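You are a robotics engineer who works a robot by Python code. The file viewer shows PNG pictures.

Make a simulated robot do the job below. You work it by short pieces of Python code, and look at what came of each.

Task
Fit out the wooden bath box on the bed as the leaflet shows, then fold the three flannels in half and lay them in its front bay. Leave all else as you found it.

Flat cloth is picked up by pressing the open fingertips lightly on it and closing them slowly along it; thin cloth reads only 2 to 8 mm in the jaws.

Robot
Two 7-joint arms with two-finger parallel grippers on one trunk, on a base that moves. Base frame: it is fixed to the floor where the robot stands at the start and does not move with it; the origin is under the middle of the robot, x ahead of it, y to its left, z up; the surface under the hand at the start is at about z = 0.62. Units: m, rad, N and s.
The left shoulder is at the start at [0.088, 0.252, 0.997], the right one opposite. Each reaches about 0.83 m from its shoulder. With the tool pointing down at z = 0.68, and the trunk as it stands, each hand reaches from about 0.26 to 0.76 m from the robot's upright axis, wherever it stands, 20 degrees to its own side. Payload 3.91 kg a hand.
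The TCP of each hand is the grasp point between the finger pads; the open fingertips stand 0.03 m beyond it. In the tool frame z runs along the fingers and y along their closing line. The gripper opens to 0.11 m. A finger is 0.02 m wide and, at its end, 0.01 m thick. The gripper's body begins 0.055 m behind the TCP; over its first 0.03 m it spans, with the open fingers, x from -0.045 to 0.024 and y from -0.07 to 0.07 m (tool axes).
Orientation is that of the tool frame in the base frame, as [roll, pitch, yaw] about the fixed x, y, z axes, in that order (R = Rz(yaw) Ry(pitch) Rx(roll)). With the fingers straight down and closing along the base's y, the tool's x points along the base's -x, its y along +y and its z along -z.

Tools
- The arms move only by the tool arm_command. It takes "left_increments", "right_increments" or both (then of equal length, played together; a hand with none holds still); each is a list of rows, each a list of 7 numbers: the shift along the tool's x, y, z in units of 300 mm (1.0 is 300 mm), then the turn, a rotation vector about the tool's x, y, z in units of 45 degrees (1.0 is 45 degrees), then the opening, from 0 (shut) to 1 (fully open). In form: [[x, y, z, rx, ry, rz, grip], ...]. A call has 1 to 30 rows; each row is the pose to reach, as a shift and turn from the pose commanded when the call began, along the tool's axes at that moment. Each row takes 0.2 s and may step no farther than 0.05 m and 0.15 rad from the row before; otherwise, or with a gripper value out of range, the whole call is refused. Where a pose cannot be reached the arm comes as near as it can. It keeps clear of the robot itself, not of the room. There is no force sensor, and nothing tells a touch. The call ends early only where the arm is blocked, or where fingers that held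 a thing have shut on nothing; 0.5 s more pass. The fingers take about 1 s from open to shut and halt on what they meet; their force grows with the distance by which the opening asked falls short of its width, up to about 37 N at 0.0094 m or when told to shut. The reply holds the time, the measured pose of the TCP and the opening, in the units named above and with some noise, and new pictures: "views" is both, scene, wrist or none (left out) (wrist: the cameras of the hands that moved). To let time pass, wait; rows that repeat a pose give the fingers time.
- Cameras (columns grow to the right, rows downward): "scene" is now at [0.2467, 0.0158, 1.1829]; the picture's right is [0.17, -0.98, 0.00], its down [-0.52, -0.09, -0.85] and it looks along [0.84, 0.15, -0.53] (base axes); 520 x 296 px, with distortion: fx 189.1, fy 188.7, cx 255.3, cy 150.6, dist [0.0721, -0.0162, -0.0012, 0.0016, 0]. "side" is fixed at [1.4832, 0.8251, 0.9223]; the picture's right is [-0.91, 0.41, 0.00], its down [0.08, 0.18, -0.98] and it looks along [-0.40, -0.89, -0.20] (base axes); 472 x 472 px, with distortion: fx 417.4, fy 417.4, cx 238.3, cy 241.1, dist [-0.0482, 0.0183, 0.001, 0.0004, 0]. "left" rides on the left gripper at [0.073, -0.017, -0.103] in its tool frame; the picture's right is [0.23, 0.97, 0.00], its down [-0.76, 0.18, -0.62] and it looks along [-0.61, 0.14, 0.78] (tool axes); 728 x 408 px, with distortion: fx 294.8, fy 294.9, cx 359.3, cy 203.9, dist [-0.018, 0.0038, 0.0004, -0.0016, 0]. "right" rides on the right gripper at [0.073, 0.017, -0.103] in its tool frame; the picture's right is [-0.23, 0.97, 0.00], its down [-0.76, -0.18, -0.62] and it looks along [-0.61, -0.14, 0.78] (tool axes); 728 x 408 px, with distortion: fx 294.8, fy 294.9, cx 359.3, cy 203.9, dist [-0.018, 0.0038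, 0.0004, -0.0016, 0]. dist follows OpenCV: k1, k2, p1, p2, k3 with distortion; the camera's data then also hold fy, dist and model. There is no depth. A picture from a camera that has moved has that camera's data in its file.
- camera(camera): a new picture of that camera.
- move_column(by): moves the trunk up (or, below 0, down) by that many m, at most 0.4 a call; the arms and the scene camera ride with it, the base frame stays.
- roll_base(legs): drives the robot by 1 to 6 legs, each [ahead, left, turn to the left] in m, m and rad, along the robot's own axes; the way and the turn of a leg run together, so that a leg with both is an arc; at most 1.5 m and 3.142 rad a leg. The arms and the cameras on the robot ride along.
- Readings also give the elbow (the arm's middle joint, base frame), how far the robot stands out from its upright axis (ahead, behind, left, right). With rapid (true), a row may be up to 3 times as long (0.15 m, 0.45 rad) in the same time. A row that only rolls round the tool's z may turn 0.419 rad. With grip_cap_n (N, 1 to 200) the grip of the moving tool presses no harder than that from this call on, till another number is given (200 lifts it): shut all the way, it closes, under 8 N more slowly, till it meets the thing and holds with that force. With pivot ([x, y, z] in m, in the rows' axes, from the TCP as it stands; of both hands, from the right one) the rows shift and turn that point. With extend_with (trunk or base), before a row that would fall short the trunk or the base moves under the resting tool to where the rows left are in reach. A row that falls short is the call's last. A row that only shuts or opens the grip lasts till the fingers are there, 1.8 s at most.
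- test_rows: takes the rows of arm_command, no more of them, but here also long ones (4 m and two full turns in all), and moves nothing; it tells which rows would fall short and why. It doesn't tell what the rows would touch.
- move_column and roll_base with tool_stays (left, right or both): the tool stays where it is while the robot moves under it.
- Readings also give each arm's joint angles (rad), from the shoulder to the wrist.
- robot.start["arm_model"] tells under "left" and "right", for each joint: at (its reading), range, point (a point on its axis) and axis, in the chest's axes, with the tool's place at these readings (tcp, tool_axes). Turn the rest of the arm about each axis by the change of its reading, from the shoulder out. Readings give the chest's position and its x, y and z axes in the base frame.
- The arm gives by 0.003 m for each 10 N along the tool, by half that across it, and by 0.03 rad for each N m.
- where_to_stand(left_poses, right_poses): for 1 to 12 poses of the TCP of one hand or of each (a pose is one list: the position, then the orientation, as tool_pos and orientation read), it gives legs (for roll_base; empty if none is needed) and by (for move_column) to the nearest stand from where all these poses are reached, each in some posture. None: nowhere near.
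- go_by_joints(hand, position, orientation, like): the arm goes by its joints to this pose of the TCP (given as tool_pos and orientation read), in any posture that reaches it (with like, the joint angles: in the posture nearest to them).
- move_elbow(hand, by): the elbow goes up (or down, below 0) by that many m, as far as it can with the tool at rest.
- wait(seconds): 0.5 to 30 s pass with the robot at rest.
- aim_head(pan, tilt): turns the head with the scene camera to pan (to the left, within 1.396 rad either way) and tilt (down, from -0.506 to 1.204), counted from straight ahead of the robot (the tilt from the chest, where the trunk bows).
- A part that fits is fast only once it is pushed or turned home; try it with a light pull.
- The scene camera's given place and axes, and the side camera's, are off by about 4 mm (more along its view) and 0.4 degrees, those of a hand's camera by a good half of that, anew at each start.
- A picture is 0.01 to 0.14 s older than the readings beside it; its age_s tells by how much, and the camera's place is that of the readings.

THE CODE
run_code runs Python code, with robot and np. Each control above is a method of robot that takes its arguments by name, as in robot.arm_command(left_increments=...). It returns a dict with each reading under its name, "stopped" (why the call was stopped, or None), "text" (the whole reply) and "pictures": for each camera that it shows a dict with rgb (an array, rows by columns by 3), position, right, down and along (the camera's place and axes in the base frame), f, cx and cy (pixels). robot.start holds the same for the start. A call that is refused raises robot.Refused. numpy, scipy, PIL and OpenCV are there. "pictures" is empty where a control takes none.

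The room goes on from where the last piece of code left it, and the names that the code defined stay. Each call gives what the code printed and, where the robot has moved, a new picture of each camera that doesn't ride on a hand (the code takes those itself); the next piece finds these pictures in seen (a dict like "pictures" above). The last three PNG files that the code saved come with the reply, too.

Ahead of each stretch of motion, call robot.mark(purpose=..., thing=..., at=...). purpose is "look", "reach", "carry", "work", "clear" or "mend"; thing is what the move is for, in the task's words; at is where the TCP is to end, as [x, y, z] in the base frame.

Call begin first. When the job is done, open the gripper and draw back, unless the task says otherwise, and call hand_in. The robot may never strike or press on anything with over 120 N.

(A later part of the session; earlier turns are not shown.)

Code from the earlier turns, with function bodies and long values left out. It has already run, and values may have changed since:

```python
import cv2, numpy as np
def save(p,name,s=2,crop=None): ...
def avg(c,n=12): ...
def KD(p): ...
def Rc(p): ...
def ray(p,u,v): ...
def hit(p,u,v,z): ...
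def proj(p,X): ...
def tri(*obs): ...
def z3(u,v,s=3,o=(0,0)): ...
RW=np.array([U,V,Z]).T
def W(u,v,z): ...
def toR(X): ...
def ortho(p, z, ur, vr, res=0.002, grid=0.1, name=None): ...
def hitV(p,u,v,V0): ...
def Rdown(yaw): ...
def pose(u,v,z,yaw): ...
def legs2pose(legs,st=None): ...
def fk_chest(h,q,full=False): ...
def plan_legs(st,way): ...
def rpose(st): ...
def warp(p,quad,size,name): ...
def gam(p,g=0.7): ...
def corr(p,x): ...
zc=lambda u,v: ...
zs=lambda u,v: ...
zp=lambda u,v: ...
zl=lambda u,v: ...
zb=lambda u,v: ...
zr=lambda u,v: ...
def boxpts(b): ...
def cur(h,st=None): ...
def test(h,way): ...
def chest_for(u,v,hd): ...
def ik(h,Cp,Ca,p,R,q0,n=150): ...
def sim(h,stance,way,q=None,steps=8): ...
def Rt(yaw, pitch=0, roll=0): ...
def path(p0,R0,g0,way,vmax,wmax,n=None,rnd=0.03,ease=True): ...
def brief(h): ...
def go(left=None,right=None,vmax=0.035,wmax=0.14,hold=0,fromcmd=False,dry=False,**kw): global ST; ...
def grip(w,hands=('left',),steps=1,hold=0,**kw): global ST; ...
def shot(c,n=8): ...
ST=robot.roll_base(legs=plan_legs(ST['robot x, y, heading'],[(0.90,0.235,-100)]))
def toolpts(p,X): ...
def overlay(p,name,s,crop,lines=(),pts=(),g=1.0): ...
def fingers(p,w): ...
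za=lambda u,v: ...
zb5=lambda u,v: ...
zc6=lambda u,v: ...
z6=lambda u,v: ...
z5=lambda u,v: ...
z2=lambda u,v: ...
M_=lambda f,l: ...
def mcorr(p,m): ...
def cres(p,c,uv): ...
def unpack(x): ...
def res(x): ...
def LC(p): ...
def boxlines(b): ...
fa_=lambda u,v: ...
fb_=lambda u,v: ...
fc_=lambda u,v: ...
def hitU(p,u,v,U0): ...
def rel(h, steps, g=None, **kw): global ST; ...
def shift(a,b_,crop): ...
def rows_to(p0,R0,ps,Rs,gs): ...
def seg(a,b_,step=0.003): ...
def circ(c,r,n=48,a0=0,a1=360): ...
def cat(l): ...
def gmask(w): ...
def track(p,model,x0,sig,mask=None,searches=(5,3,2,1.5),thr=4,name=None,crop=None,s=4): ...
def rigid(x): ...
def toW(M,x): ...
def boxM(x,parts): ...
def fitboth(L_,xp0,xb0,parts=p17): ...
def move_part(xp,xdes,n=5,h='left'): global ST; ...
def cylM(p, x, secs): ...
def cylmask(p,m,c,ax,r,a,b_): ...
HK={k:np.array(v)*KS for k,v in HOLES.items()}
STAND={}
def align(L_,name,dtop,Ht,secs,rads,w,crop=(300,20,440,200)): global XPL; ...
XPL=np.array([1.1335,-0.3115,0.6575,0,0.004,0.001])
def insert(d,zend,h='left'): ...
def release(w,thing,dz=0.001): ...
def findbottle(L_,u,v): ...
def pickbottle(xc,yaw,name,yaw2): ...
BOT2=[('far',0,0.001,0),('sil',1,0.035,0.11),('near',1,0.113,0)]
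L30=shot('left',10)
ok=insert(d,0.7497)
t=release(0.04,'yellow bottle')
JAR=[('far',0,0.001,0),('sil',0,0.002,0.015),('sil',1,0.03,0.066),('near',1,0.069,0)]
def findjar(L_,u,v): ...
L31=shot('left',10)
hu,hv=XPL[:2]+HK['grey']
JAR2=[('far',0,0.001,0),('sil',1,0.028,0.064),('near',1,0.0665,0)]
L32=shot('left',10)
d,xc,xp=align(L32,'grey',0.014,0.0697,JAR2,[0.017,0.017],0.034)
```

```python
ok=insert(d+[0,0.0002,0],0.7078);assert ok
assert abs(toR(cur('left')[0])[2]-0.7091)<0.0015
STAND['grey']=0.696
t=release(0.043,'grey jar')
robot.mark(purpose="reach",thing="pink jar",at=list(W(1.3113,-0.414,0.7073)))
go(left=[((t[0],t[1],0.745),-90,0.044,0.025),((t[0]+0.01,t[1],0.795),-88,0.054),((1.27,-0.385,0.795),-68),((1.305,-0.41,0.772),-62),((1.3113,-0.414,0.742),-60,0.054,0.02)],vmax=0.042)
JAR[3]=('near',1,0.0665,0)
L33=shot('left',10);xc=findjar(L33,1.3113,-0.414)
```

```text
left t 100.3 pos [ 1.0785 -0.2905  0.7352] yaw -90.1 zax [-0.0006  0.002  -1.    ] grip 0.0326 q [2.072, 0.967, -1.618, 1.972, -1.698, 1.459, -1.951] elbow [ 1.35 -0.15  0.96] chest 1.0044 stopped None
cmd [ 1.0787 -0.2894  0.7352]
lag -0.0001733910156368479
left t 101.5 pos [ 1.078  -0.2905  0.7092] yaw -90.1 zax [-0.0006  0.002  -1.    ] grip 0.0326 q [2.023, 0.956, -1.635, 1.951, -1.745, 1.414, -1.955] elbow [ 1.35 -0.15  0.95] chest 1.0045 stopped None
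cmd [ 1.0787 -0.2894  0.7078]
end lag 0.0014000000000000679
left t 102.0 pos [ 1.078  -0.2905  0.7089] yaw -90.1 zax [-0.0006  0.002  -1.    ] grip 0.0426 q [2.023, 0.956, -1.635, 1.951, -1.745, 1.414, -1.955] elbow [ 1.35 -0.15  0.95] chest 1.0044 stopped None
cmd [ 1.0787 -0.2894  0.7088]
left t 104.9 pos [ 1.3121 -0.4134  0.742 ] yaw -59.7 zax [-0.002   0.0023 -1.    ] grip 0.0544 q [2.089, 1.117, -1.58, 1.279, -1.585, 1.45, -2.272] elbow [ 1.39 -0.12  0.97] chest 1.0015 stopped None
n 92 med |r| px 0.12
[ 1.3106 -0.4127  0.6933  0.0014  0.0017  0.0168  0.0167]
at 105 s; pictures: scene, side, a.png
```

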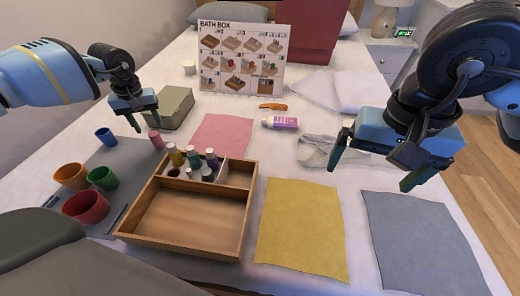

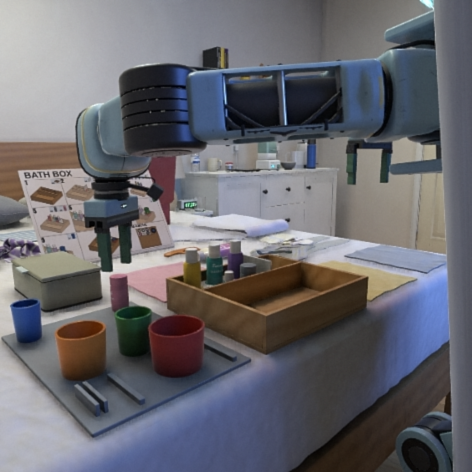

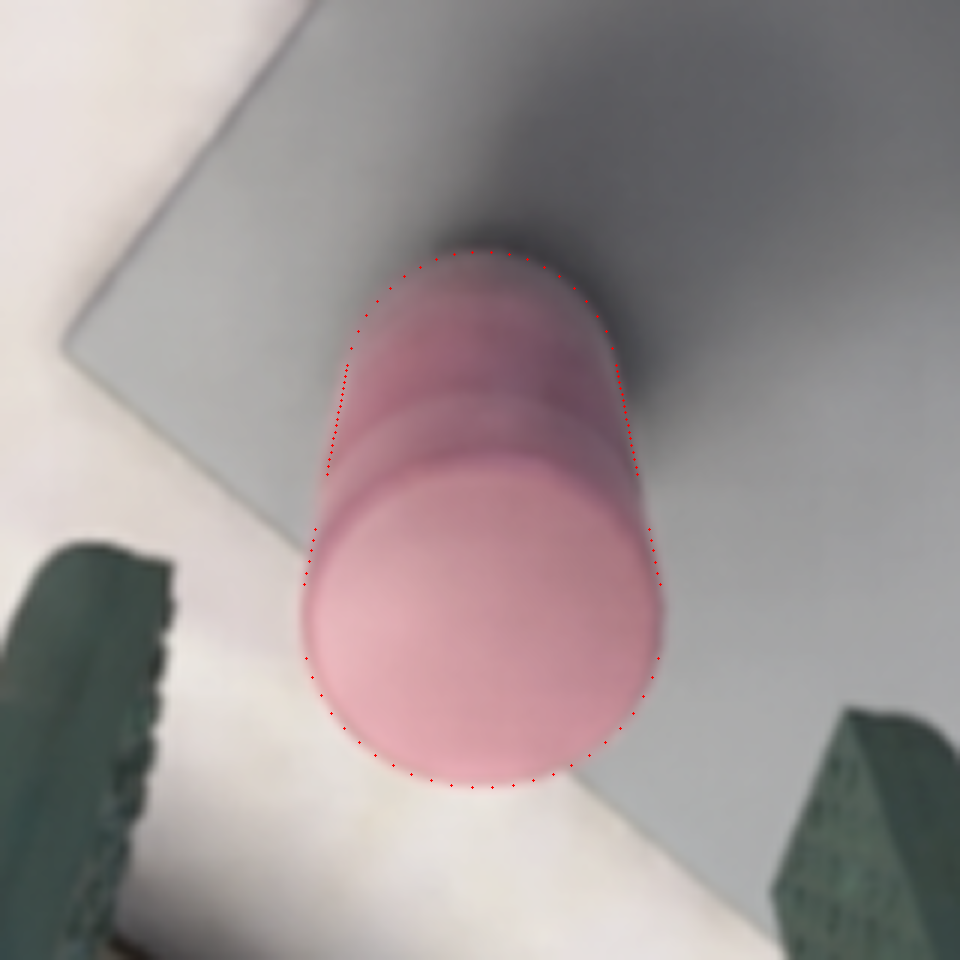

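```python
go(left=[((1.3106,-0.4127,0.7073),-60,0.05)],vmax=0.018)
grip(0.0,grip_cap_n=22)
assert 0.03<ST['left_grip_width']<0.037
hu,hv=XPL[:2]+HK['pink']
robot.mark(purpose="carry",thing="pink jar",at=list(W(hu,hv,0.7093)))
go(left=[((1.3106,-0.4127,0.75),-60,None,0.025),((1.30,-0.385,0.795),-64),((1.255,-0.285,0.797),-80),((1.205,-0.281,0.793),-88,None,0.03),((hu,hv,0.778),-90,None,0.02),((hu,hv,0.7515),-90,None,0.012)],vmax=0.04)
L34=shot('left',10)
d,xc,xp=align(L34,'pink',0.014,0.0697,JAR2,[0.017,0.017],0.034)
```

```text
left t 105.8 pos [ 1.311  -0.4125  0.7072] yaw -60.3 zax [ 0.0006 -0.0043 -1.    ] grip 0.0514 q [2.023, 1.105, -1.588, 1.265, -1.597, 1.372, -2.281] elbow [ 1.38 -0.12  0.96] chest 1.0015 stopped None
left t 107.0 pos [ 1.3107 -0.4126  0.7077] yaw -60.3 zax [ 0.0006 -0.0043 -1.    ] grip 0.0325 q [2.025, 1.105, -1.587, 1.267, -1.597, 1.374, -2.281] elbow [ 1.38 -0.12  0.96] chest 1.0015 stopped None
left t 109.9 pos [ 1.1892 -0.2892  0.7511] yaw -89.8 zax [-0.0006 -0.001  -1.    ] grip 0.0325 q [2.119, 1.255, -1.623, 1.991, -1.651, 1.459, -2.218] elbow [ 1.41 -0.08  0.98] chest 1.0022 stopped None
n 60 med |r| px 0.14
n 89 med |r| px 0.13
cyl [ 1.1893 -0.2885  0.7371 -0.0101  0.0057  0.0171  0.0166] 
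plate [ 1.133  -0.312   0.6578 -0.0146  0.0026  0.0056] 
hole [ 1.1886 -0.2899  0.6573] bottom [ 1.1886 -0.2881  0.6674] corr [ 0.0001 -0.0018]
at 110 s; pictures: scene, side, a.png, b.png
```

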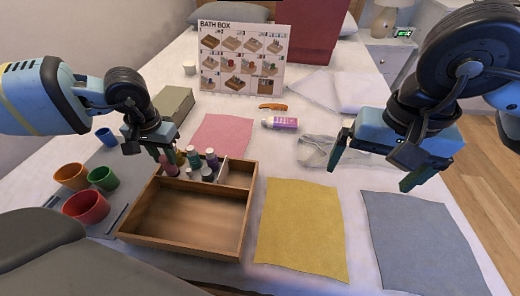

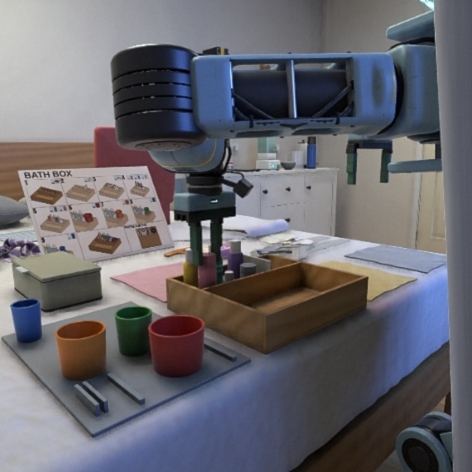

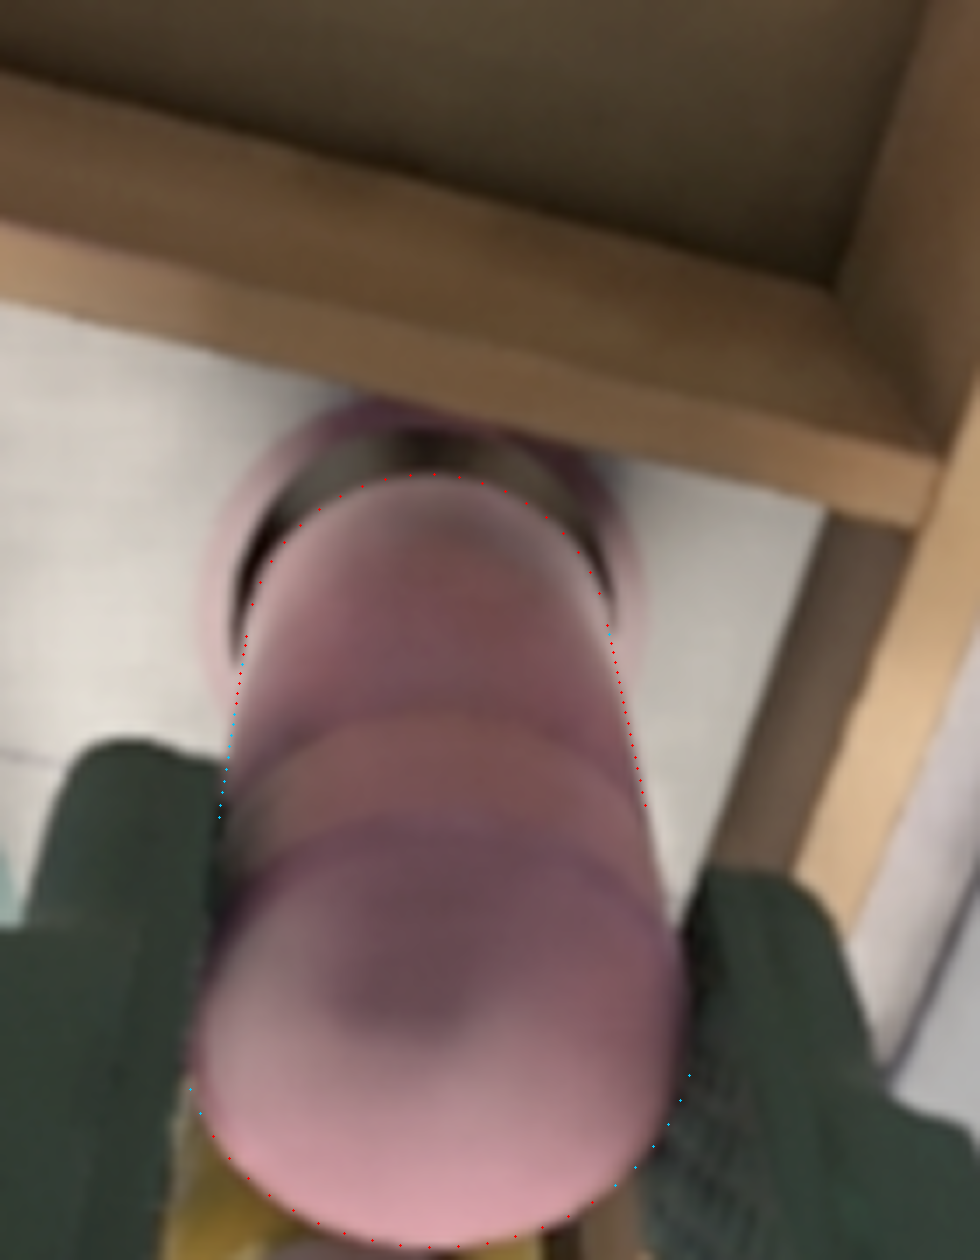

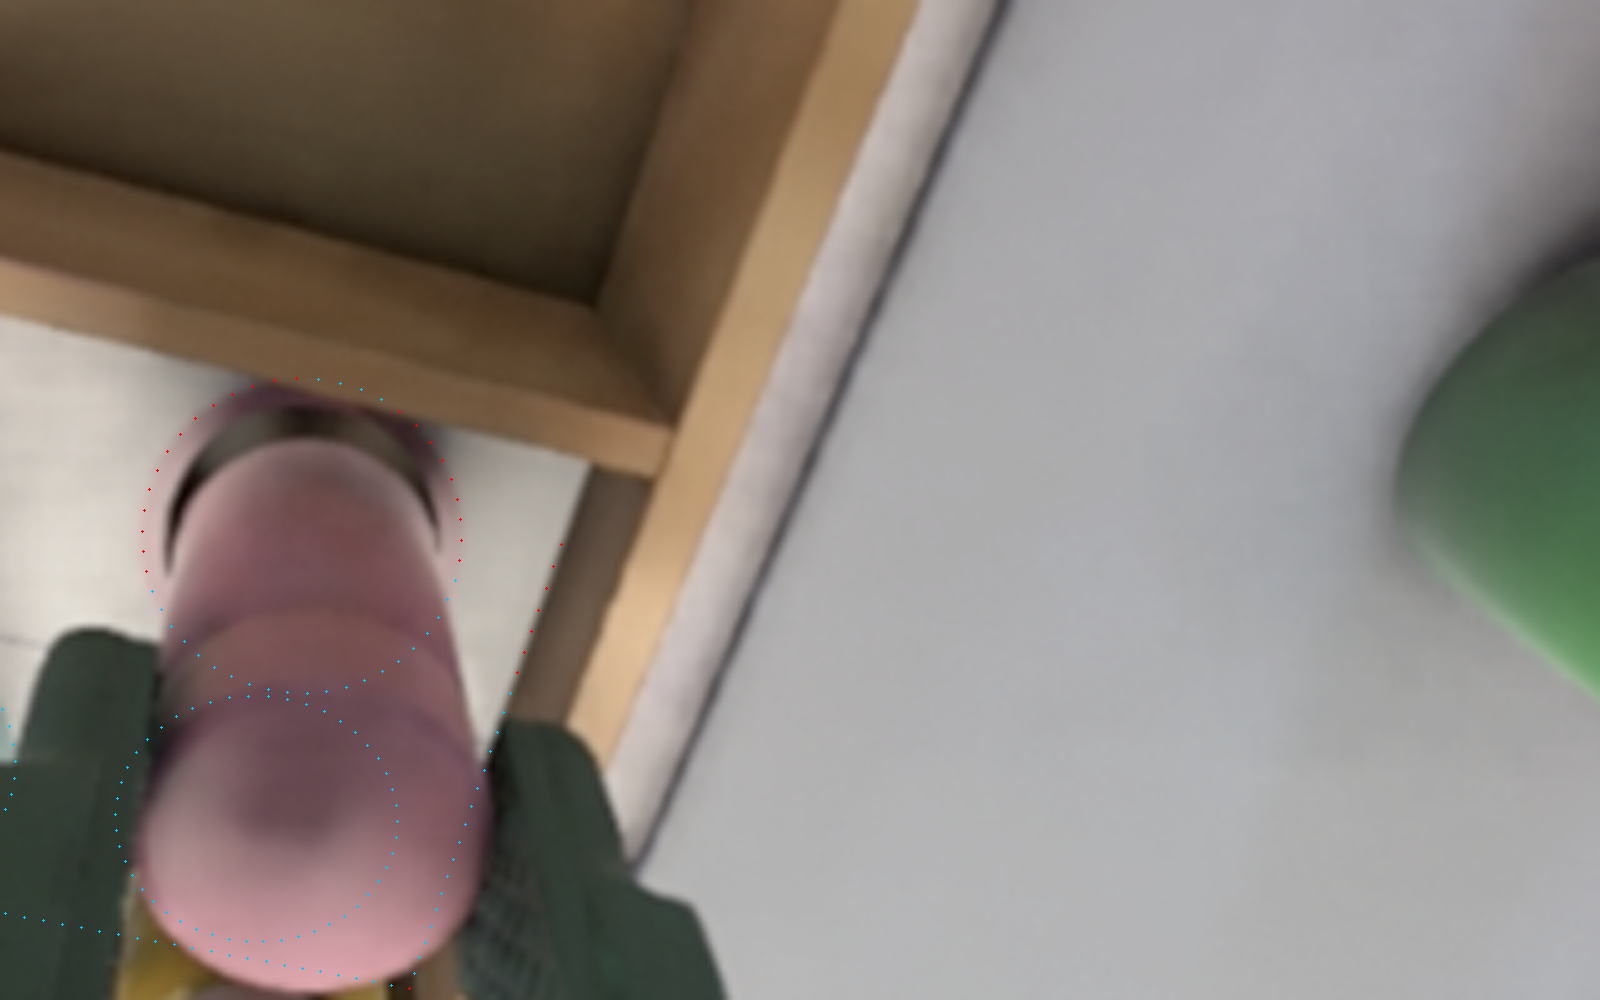

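```python
ok=insert(np.array([-0.0002,-0.0014,d[2]]),0.7082);assert ok
assert abs(toR(cur('left')[0])[2]-0.7096)<0.0015
t=release(0.042,'pink jar')
robot.mark(purpose="reach",thing="red cup",at=list(W(1.3565,-0.1535,0.705)))
go(left=[((t[0],t[1],0.745),-90,0.044,0.025),((t[0]+0.03,-0.26,0.775),-80,0.065),((1.335,-0.17,0.765),-45,0.1),((1.3565,-0.1535,0.738),-40,0.1,0.02)],vmax=0.04)
L35=shot('left',10);save(L35,'left.png',2)
```

```text
left t 111.1 pos [ 1.1887 -0.2911  0.7349] yaw -89.8 zax [-0.0006 -0.     -1.    ] grip 0.0325 q [2.086, 1.243, -1.634, 1.976, -1.676, 1.424, -2.22] elbow [ 1.41 -0.08  0.97] chest 1.0022 stopped None
cmd [ 1.189  -0.2911  0.7354]
lag -0.0001158907516785046
left t 112.4 pos [ 1.189  -0.2911  0.7097] yaw -89.8 zax [-0.0006 -0.001  -1.    ] grip 0.0325 q [2.035, 1.232, -1.651, 1.957, -1.716, 1.37, -2.22] elbow [ 1.41 -0.09  0.97] chest 1.0022 stopped None
cmd [ 1.189  -0.2911  0.7087]
end lag 0.0014999999999999458
left t 113.0 pos [ 1.1889 -0.2911  0.7093] yaw -89.8 zax [-0.0006 -0.001  -1.    ] grip 0.0425 q [2.035, 1.232, -1.651, 1.957, -1.716, 1.37, -2.22] elbow [ 1.41 -0.09  0.96] chest 1.0022 stopped None
cmd [ 1.189  -0.2911  0.7097]
left t 115.6 pos [ 1.3568 -0.1537  0.7384] yaw -40.2 zax [ 0.001   0.0012 -1.    ] grip 0.0999 q [2.072, 1.901, -1.693, 2.194, -1.682, 1.349, -1.791] elbow [1.47 0.12 1.  ] chest 1.0047 stopped None
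at 116 s; pictures: scene, side, left.png
```

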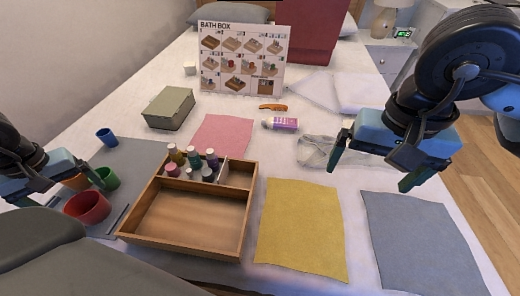

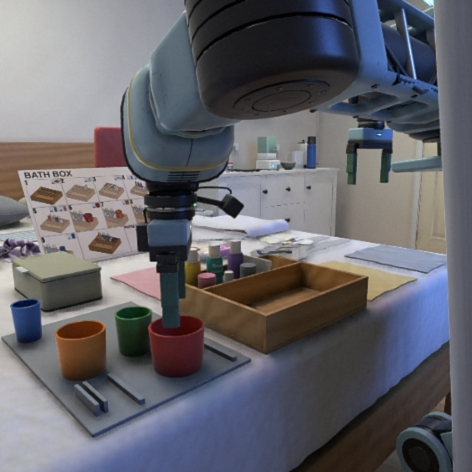

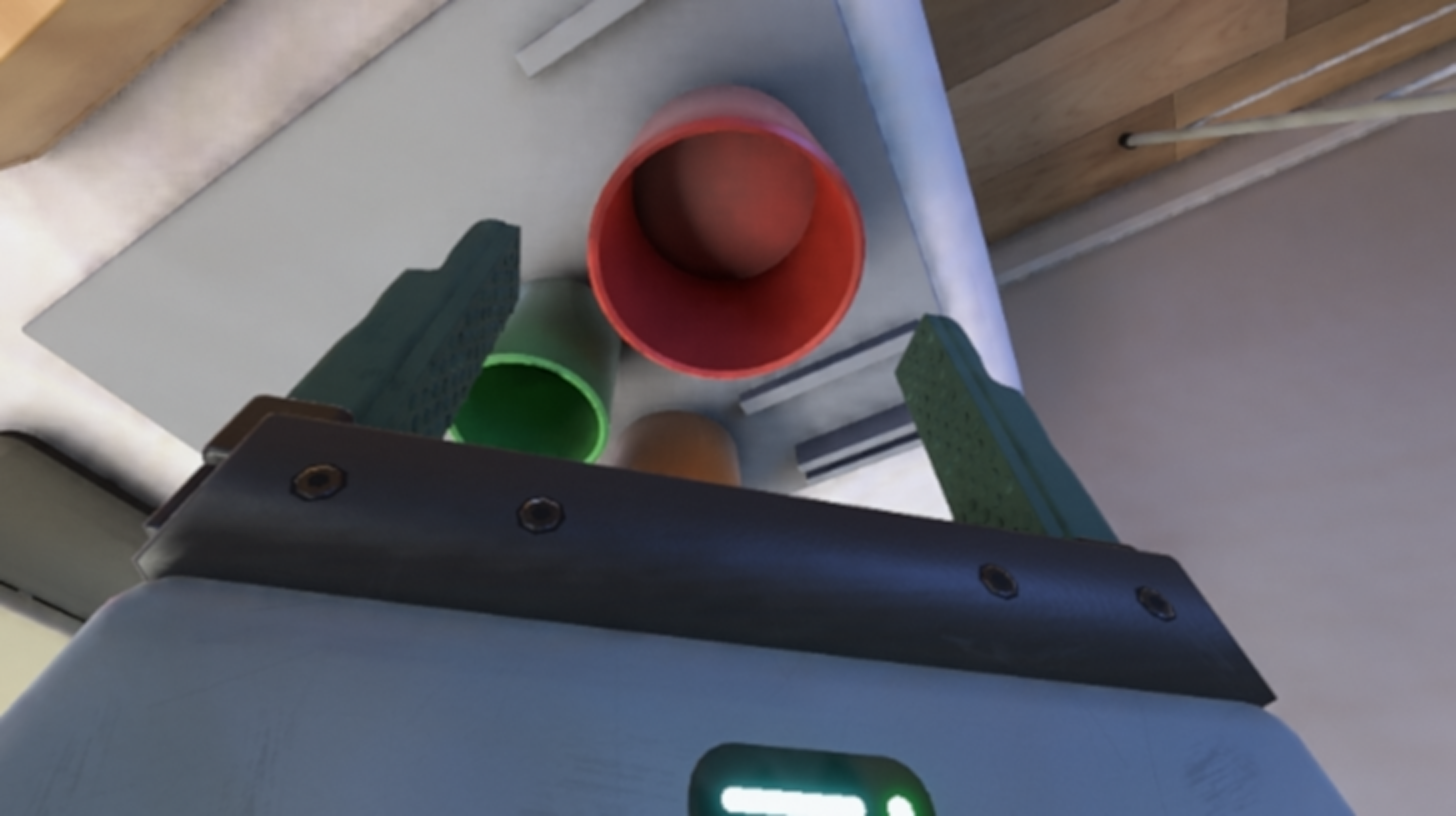

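```python
CUP=[('far',0,0.0007,0),('near',1,0.0,0)]
def findcup(L_,u,v,ro,w,z=0.6865,sz=0.0005,name='a.png',extra=None,secs=CUP):
    p=LC(L_);m=gmask(w)
    if extra is not None:m=extra(p,m)
    x=track(p,lambda x:cylM(p,x,secs),[u,v,z,0,0,ro,ro-0.0027],[.003,.003,sz,.001,.001,.001,.001],m,searches=(4,2,1.5),thr=3,name=name,crop=(270,20,460,220),s=5);print(x);return x
xc=findcup(L35,1.3565,-0.1535,0.0385,0.1)
p=LC(L35)
xf=track(p,lambda x:cylM(p,x,[('far',0,0,0)]),[xc[0],xc[1],0.6265,0,0,0.031],[.0003,.0003,.004,.001,.001,.003],None,searches=(5,3,2),thr=1,name='b.png',crop=(270,20,460,220),s=5);print(xf)
```

```text
n 41 med |r| px 0.23
[ 1.3562 -0.1523  0.6865 -0.0002 -0.0004  0.0393  0.0357]
n 24 med |r| px 0.09
[ 1.3562 -0.1527  0.6289 -0.     -0.      0.0327]
at 116 s; pictures: a.png, b.png
```

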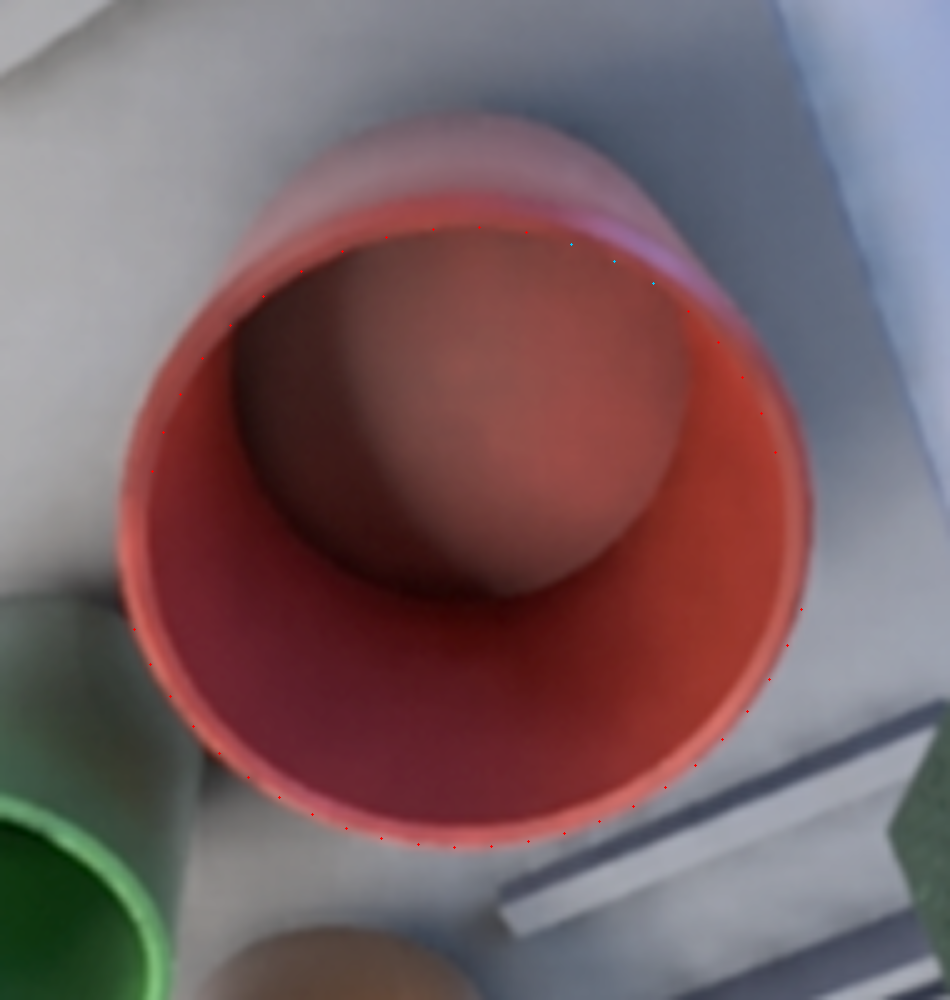

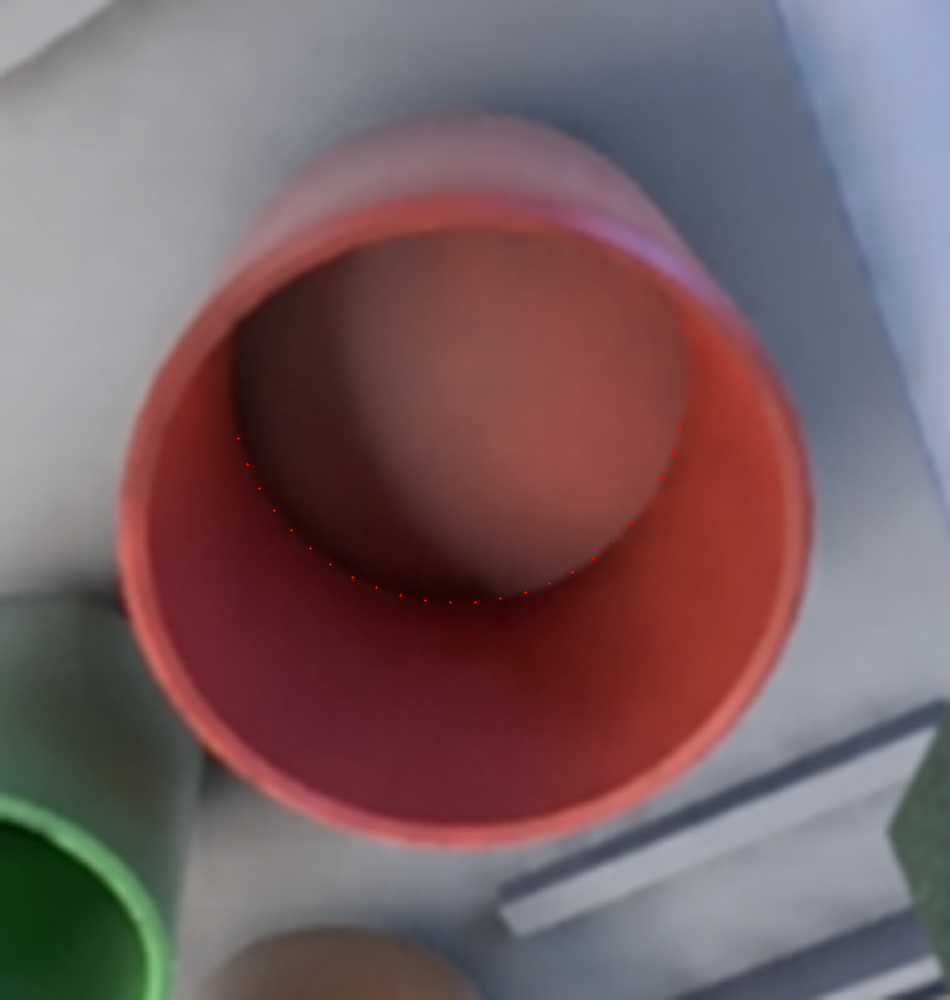

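```python
go(left=[((1.3562,-0.1525,0.7055),-40,0.094)],vmax=0.018)
grip(0.0,grip_cap_n=15)
assert 0.07<ST['left_grip_width']<0.082
CU,CV=0.9885,-0.3113
robot.mark(purpose="carry",thing="red cup",at=list(W(CU,CV,0.7075)))
go(left=[((1.3562,-0.1525,0.755),-40,None,0.025),((1.32,-0.157,0.80),-40),((1.04,-0.215,0.803),-40),((CU+0.002,-0.295,0.80),-40,None,0.03),((CU,CV,0.775),-40,None,0.015)],vmax=0.04)
L36=shot('left',10);save(L36,'left.png',2)
```

```text
left t 116.6 pos [ 1.3562 -0.153   0.7063] yaw -40.2 zax [ 0.0023  0.0027 -1.    ] grip 0.0941 q [2.019, 1.869, -1.759, 2.171, -1.738, 1.244, -1.772] elbow [1.47 0.11 1.  ] chest 1.0047 stopped None
left t 117.8 pos [ 1.3561 -0.1525  0.7062] yaw -40.2 zax [ 0.001   0.0012 -1.    ] grip 0.0761 q [2.018, 1.871, -1.759, 2.173, -1.738, 1.243, -1.77] elbow [1.47 0.11 1.  ] chest 1.0047 stopped None
left t 121.7 pos [ 0.9894 -0.3125  0.7748] yaw -39.6 zax [-0.0023 -0.0028 -1.    ] grip 0.0761 q [2.117, 0.705, -1.543, 1.819, -1.641, 1.557, -0.972] elbow [ 1.28 -0.2   0.97] chest 1.0043 stopped None
at 122 s; pictures: scene, side, left.png
```

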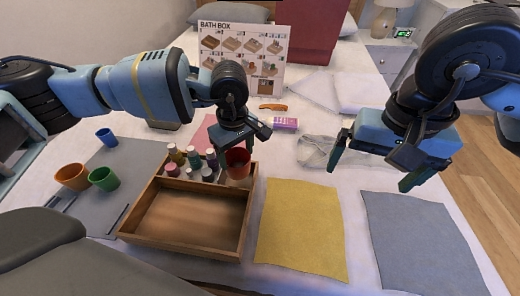

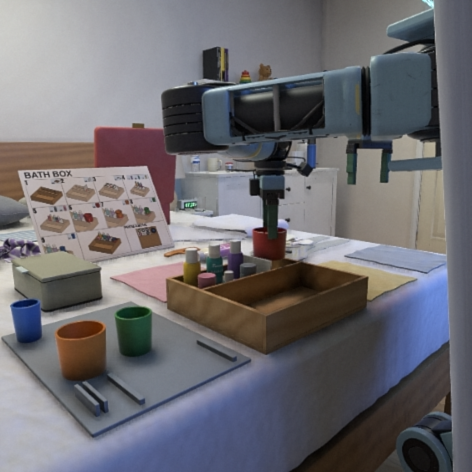

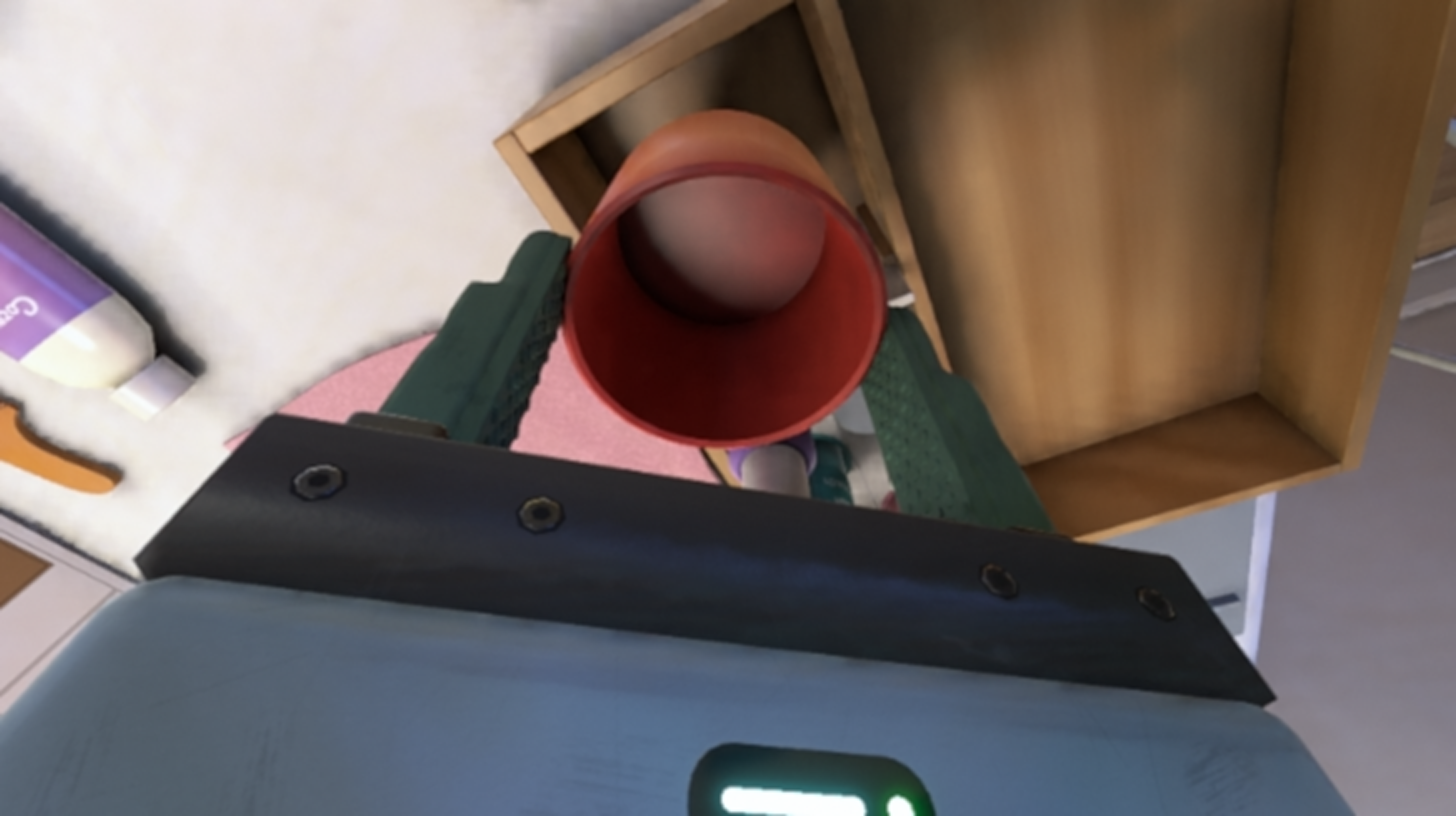

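```python
p=LC(L36);t=toR(L36['tool'][0])
xc=findcup(L36,t[0],t[1],0.039,0.076,z=t[2]-0.0197)
m=cylmask(p,gmask(0.076),xc[:3],[0,0],0.041,0,0.063)
xb=track(p,lambda x:boxM(x,[('midB',-.135,-.05),('midF',-.135,.0),('backI',-.135,-.09),('backO',-.135,-.09),('MI',-.09,-.005),('MO',-.09,-.005),('PI',.03,.15),('PO',.03,.15)]),[1.0842,-0.2634,0.6817,0,0,0,0.282,0.096,0.0058,0.0078,0.0076],[.003,.003,.001,.003,.003,.005]+[.0002]*5,m,searches=(3,2,1.5),name='b.png',crop=(230,0,700,280),s=3);print(xb)
```

```text
n 38 med |r| px 0.13
[ 0.9894 -0.3121  0.7551  0.0001 -0.0001  0.0392  0.0356]
n 169 med |r| px 0.12
[ 1.0845 -0.2629  0.6802 -0.0068  0.0089 -0.0011  0.282   0.096   0.0058
  0.008   0.0078]
at 122 s; pictures: a.png, b.png
```

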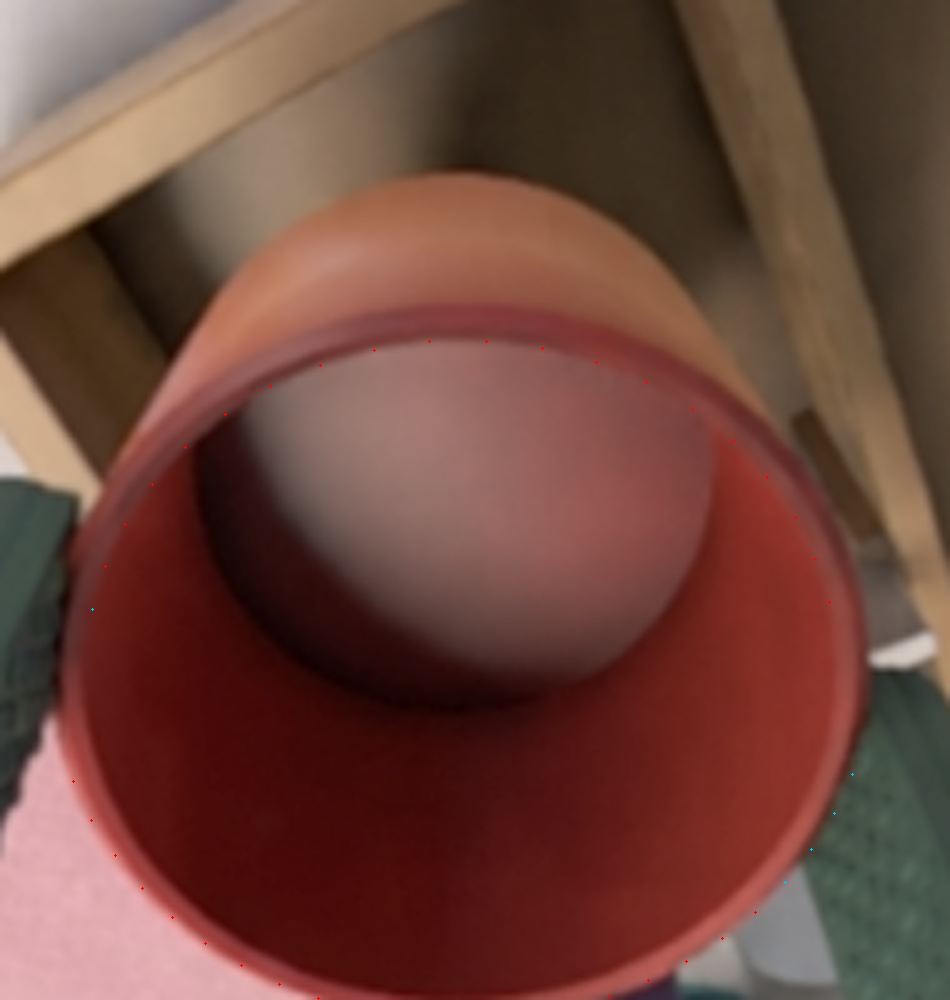

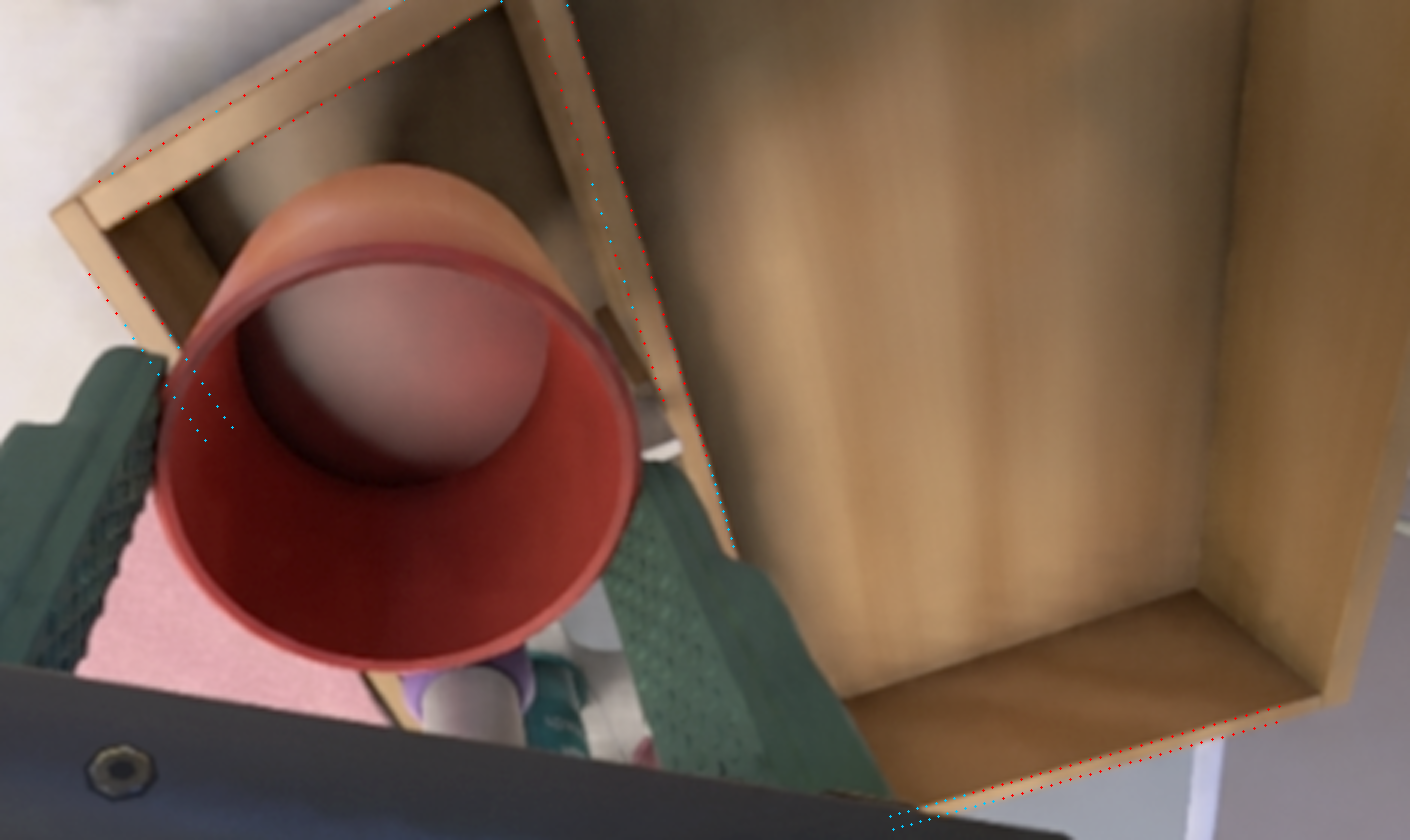

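```python
z0=toR(cur('left')[0])[2]
rel('left',[(-0.0003,0.001,z-z0) for z in (0.768,0.755,0.74,0.727,0.718,0.712,0.709,0.7072)])
L37=shot('left',8);save(L37,'left.png',2)
```

```text
left t 123.6 pos [ 0.989  -0.3117  0.7077] yaw -39.7 zax [-0.0026  0.0001 -1.    ] grip 0.0761 q [2.026, 0.689, -1.62, 1.78, -1.738, 1.44, -0.979] elbow [ 1.27 -0.2   0.94] chest 1.0039 stopped None
cmd [ 0.9882 -0.3103  0.7074]
at 124 s; pictures: scene, side, left.png
```

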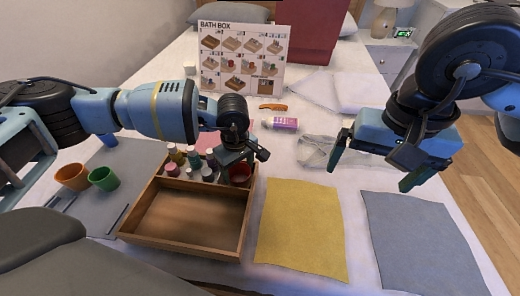

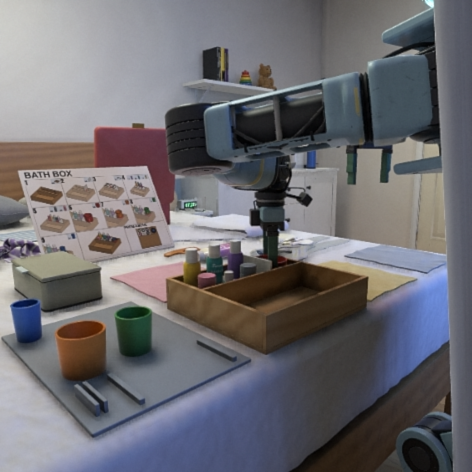

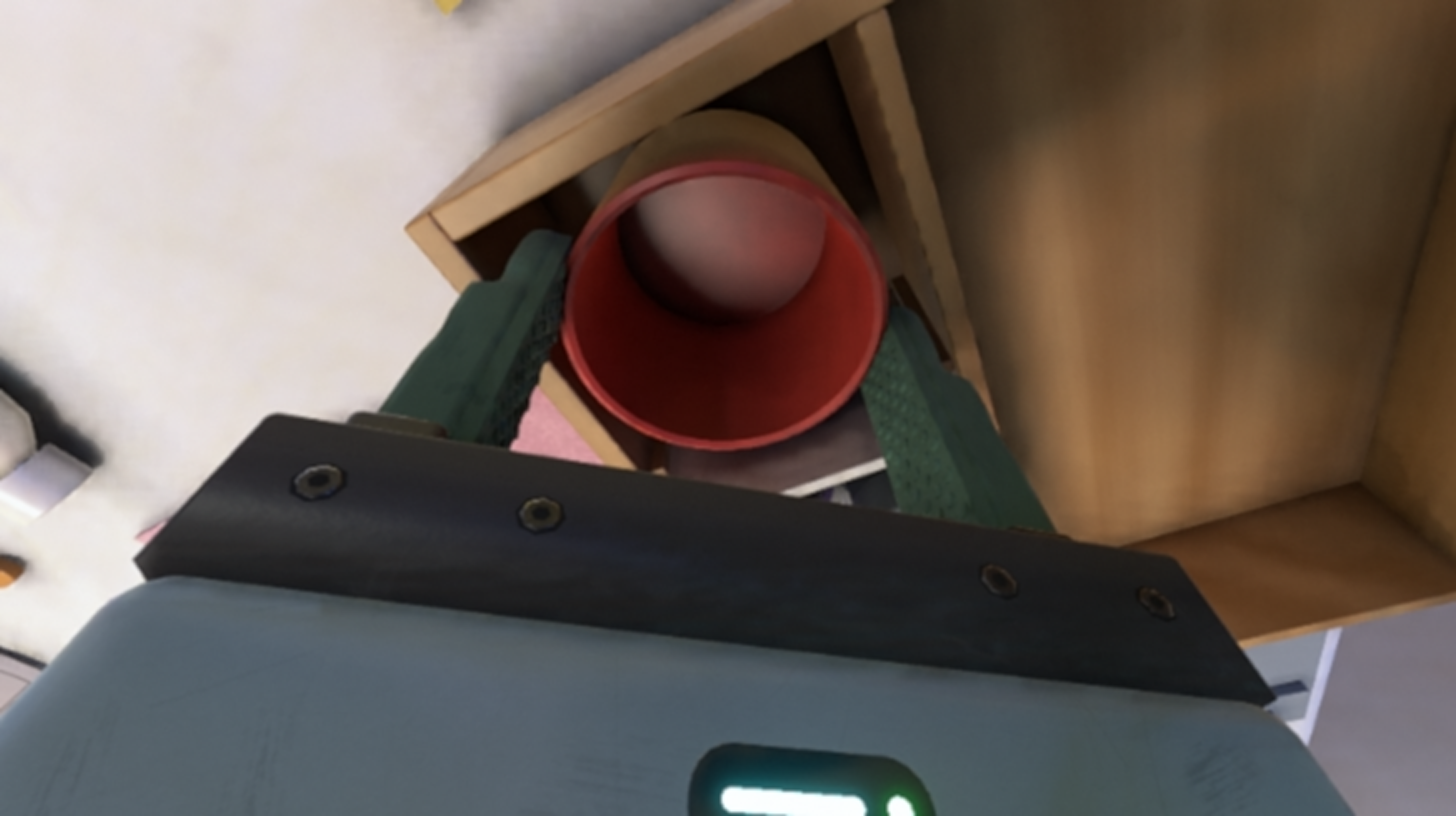

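```python
t=release(0.083,'red cup',dz=0.0005) if False else toR(cur('left')[0])
robot.mark(purpose="clear",thing="red cup",at=list(W(t[0],t[1],0.76)))
rel('left',[(0,0,0.0003)]*2,g=[0.083,0.083])
robot.mark(purpose="reach",thing="orange cup",at=list(W(1.462,-0.2323,0.709)))
go(left=[((t[0],t[1],0.745),-40,0.083,0.02),((1.005,-0.28,0.79),-40,0.086),((1.12,-0.235,0.795),-40),((1.43,-0.232,0.775),-40,0.088),((1.462,-0.2323,0.738),-40,0.088,0.02)],vmax=0.045)
L38=shot('left',10);xc=findcup(L38,1.462,-0.2323,0.0335,0.088)
```

```text
left t 124.4 pos [ 0.989  -0.3115  0.7067] yaw -39.7 zax [-0.0026  0.0001 -1.    ] grip 0.0831 q [2.025, 0.689, -1.621, 1.78, -1.74, 1.438, -0.979] elbow [ 1.27 -0.2   0.94] chest 1.0038 stopped None
cmd [ 0.9882 -0.3103  0.7077]
left t 128.3 pos [ 1.4628 -0.2331  0.7401] yaw -40.1 zax [ 0.0049 -0.002  -1.    ] grip 0.0861 q [2.061, 1.737, -1.639, 1.677, -1.574, 1.36, -2.152] elbow [1.47 0.07 0.99] chest 1.004 stopped None
n 44 med |r| px 0.10
[ 1.4631 -0.2313  0.6865 -0.     -0.      0.0328  0.0309]
at 128 s; pictures: scene, side, a.png
```

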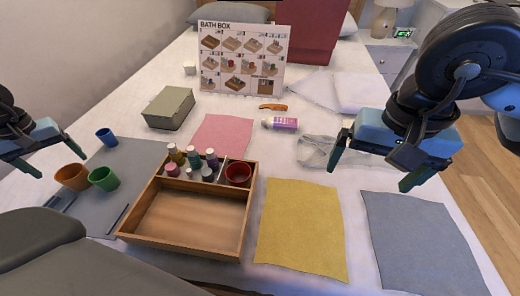

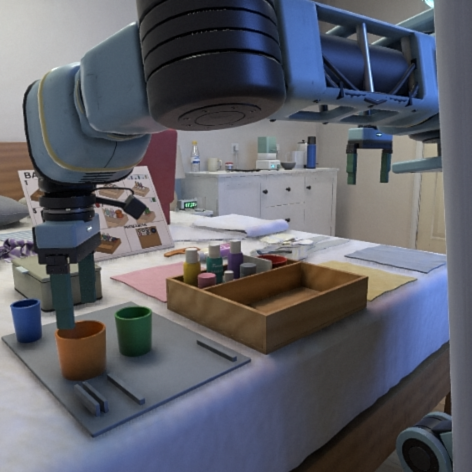

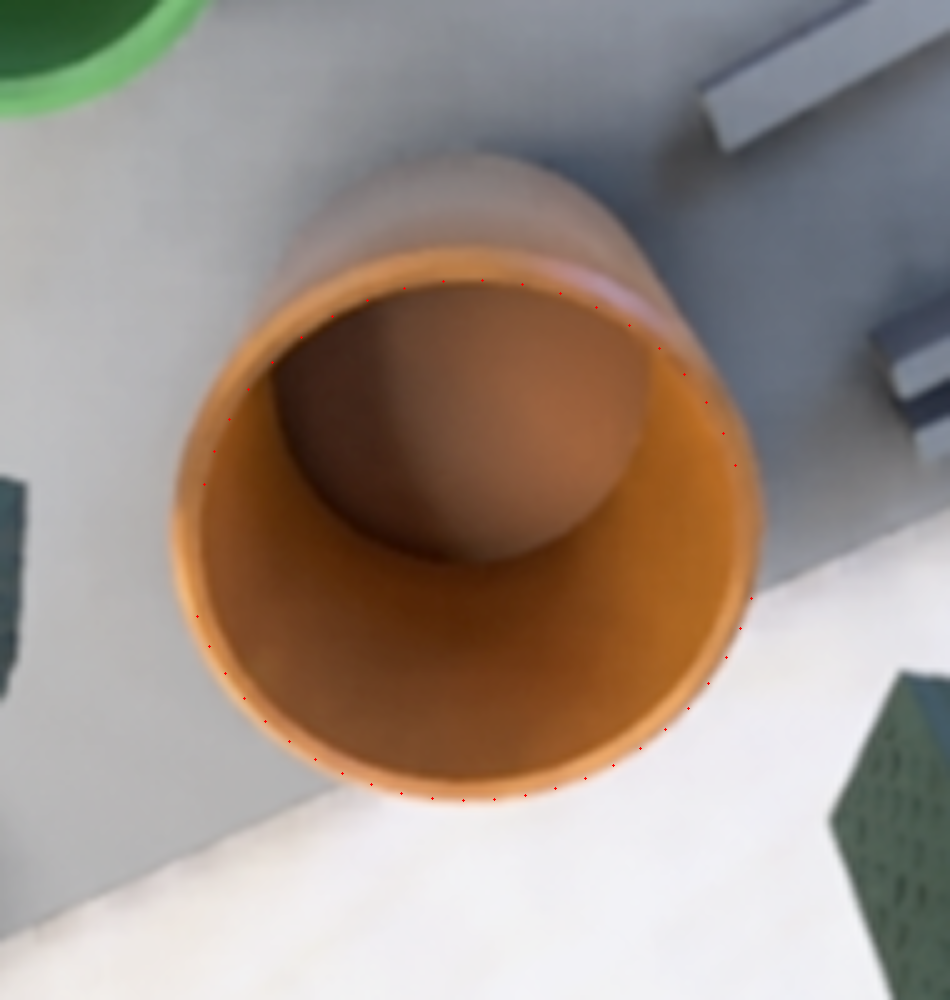

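```python
def cuptobay(u,v,yaw,w,name,zg=0.7093,via=None):
    go(left=[((u,v,zg),yaw,w+0.014)],vmax=0.018)
    grip(0.0,grip_cap_n=14)
    assert abs(ST['left_grip_width']-w)<0.005
    global ZG;ZG=toR(cur('left')[0])[2]
    robot.mark(purpose="carry",thing=name,at=list(W(CU,CV,0.72)))
    go(left=[((u,v,0.755),yaw,None,0.025)]+(via or [((u-0.035,v+0.005,0.803),yaw)])+[((1.04,-0.225,0.812),-40),((CU+0.002,-0.297,0.81),-40,None,0.03),((CU,CV,ZH),-40,None,0.015)],vmax=0.042)
def cupalign(L_,ro,rprev,zprev):
    p=LC(L_);t=toR(L_['tool'][0]);w=2*ro-0.002
    xc=findcup(L_,t[0],t[1],ro,w,z=t[2]-(ZG-0.6865))
    def ex(p,m):
        m=cylmask(p,m,xc[:3],[0,0],ro+0.0005,0,0.002);m2=np.zeros_like(m)
        th=np.linspace(0,2*np.pi,36);Q=np.vstack([np.c_[xc[0]+r*np.cos(th),xc[1]+r*np.sin(th),np.full(36,xc[2]-d)] for r,d in((ro+0.0005,0),(ro-0.003,0.063))])
        cv2.fillConvexPoly(m,cv2.convexHull(proj(p,Q@RW.T).astype(np.float32)).astype(np.int32),1);return m
    xo=track(p,lambda x:cylM(p,x,[('all',0,0,0)]),[CU,CV,zprev,0,0,rprev],[.003,.003,.0005,.001,.001,.0003],ex(p,gmask(w)),searches=(3,2,1.5),thr=2,name='b.png',crop=(270,20,460,220),s=5)
    print('outer',xo,'corr',xo[:2]-xc[:2]);return xo[:2]-xc[:2]
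CU,CV=0.9888,-0.3113;ZH=0.782
cuptobay(1.463,-0.2315,-40,0.0655,'orange cup')
L39=shot('left',10);d=cupalign(L39,0.0333,0.036,0.688)
```

```text
left t 129.5 pos [ 1.4626 -0.2318  0.7089] yaw -40.2 zax [-0.0051 -0.003  -1.    ] grip 0.0791 q [2.011, 1.716, -1.689, 1.653, -1.564, 1.258, -2.159] elbow [1.47 0.06 0.99] chest 1.004 stopped None
left t 131.2 pos [ 1.4625 -0.2318  0.7089] yaw -40.2 zax [-0.0051 -0.003  -1.    ] grip 0.066 q [2.011, 1.716, -1.689, 1.653, -1.564, 1.258, -2.159] elbow [1.47 0.06 0.99] chest 1.004 stopped None
left t 135.5 pos [ 0.9886 -0.3129  0.7803] yaw -40.0 zax [ 0.0046  0.0008 -1.    ] grip 0.066 q [2.128, 0.698, -1.538, 1.813, -1.63, 1.576, -0.976] elbow [ 1.27 -0.2   0.97] chest 1.004 stopped None
n 37 med |r| px 0.11
[ 0.9897 -0.3118  0.7579  0.     -0.      0.0332  0.0315]
n 21 med |r| px 0.16
outer [ 0.9885 -0.3121  0.688   0.     -0.      0.0359] corr [-0.0011 -0.0003]
at 136 s; pictures: scene, side, a.png, b.png
```

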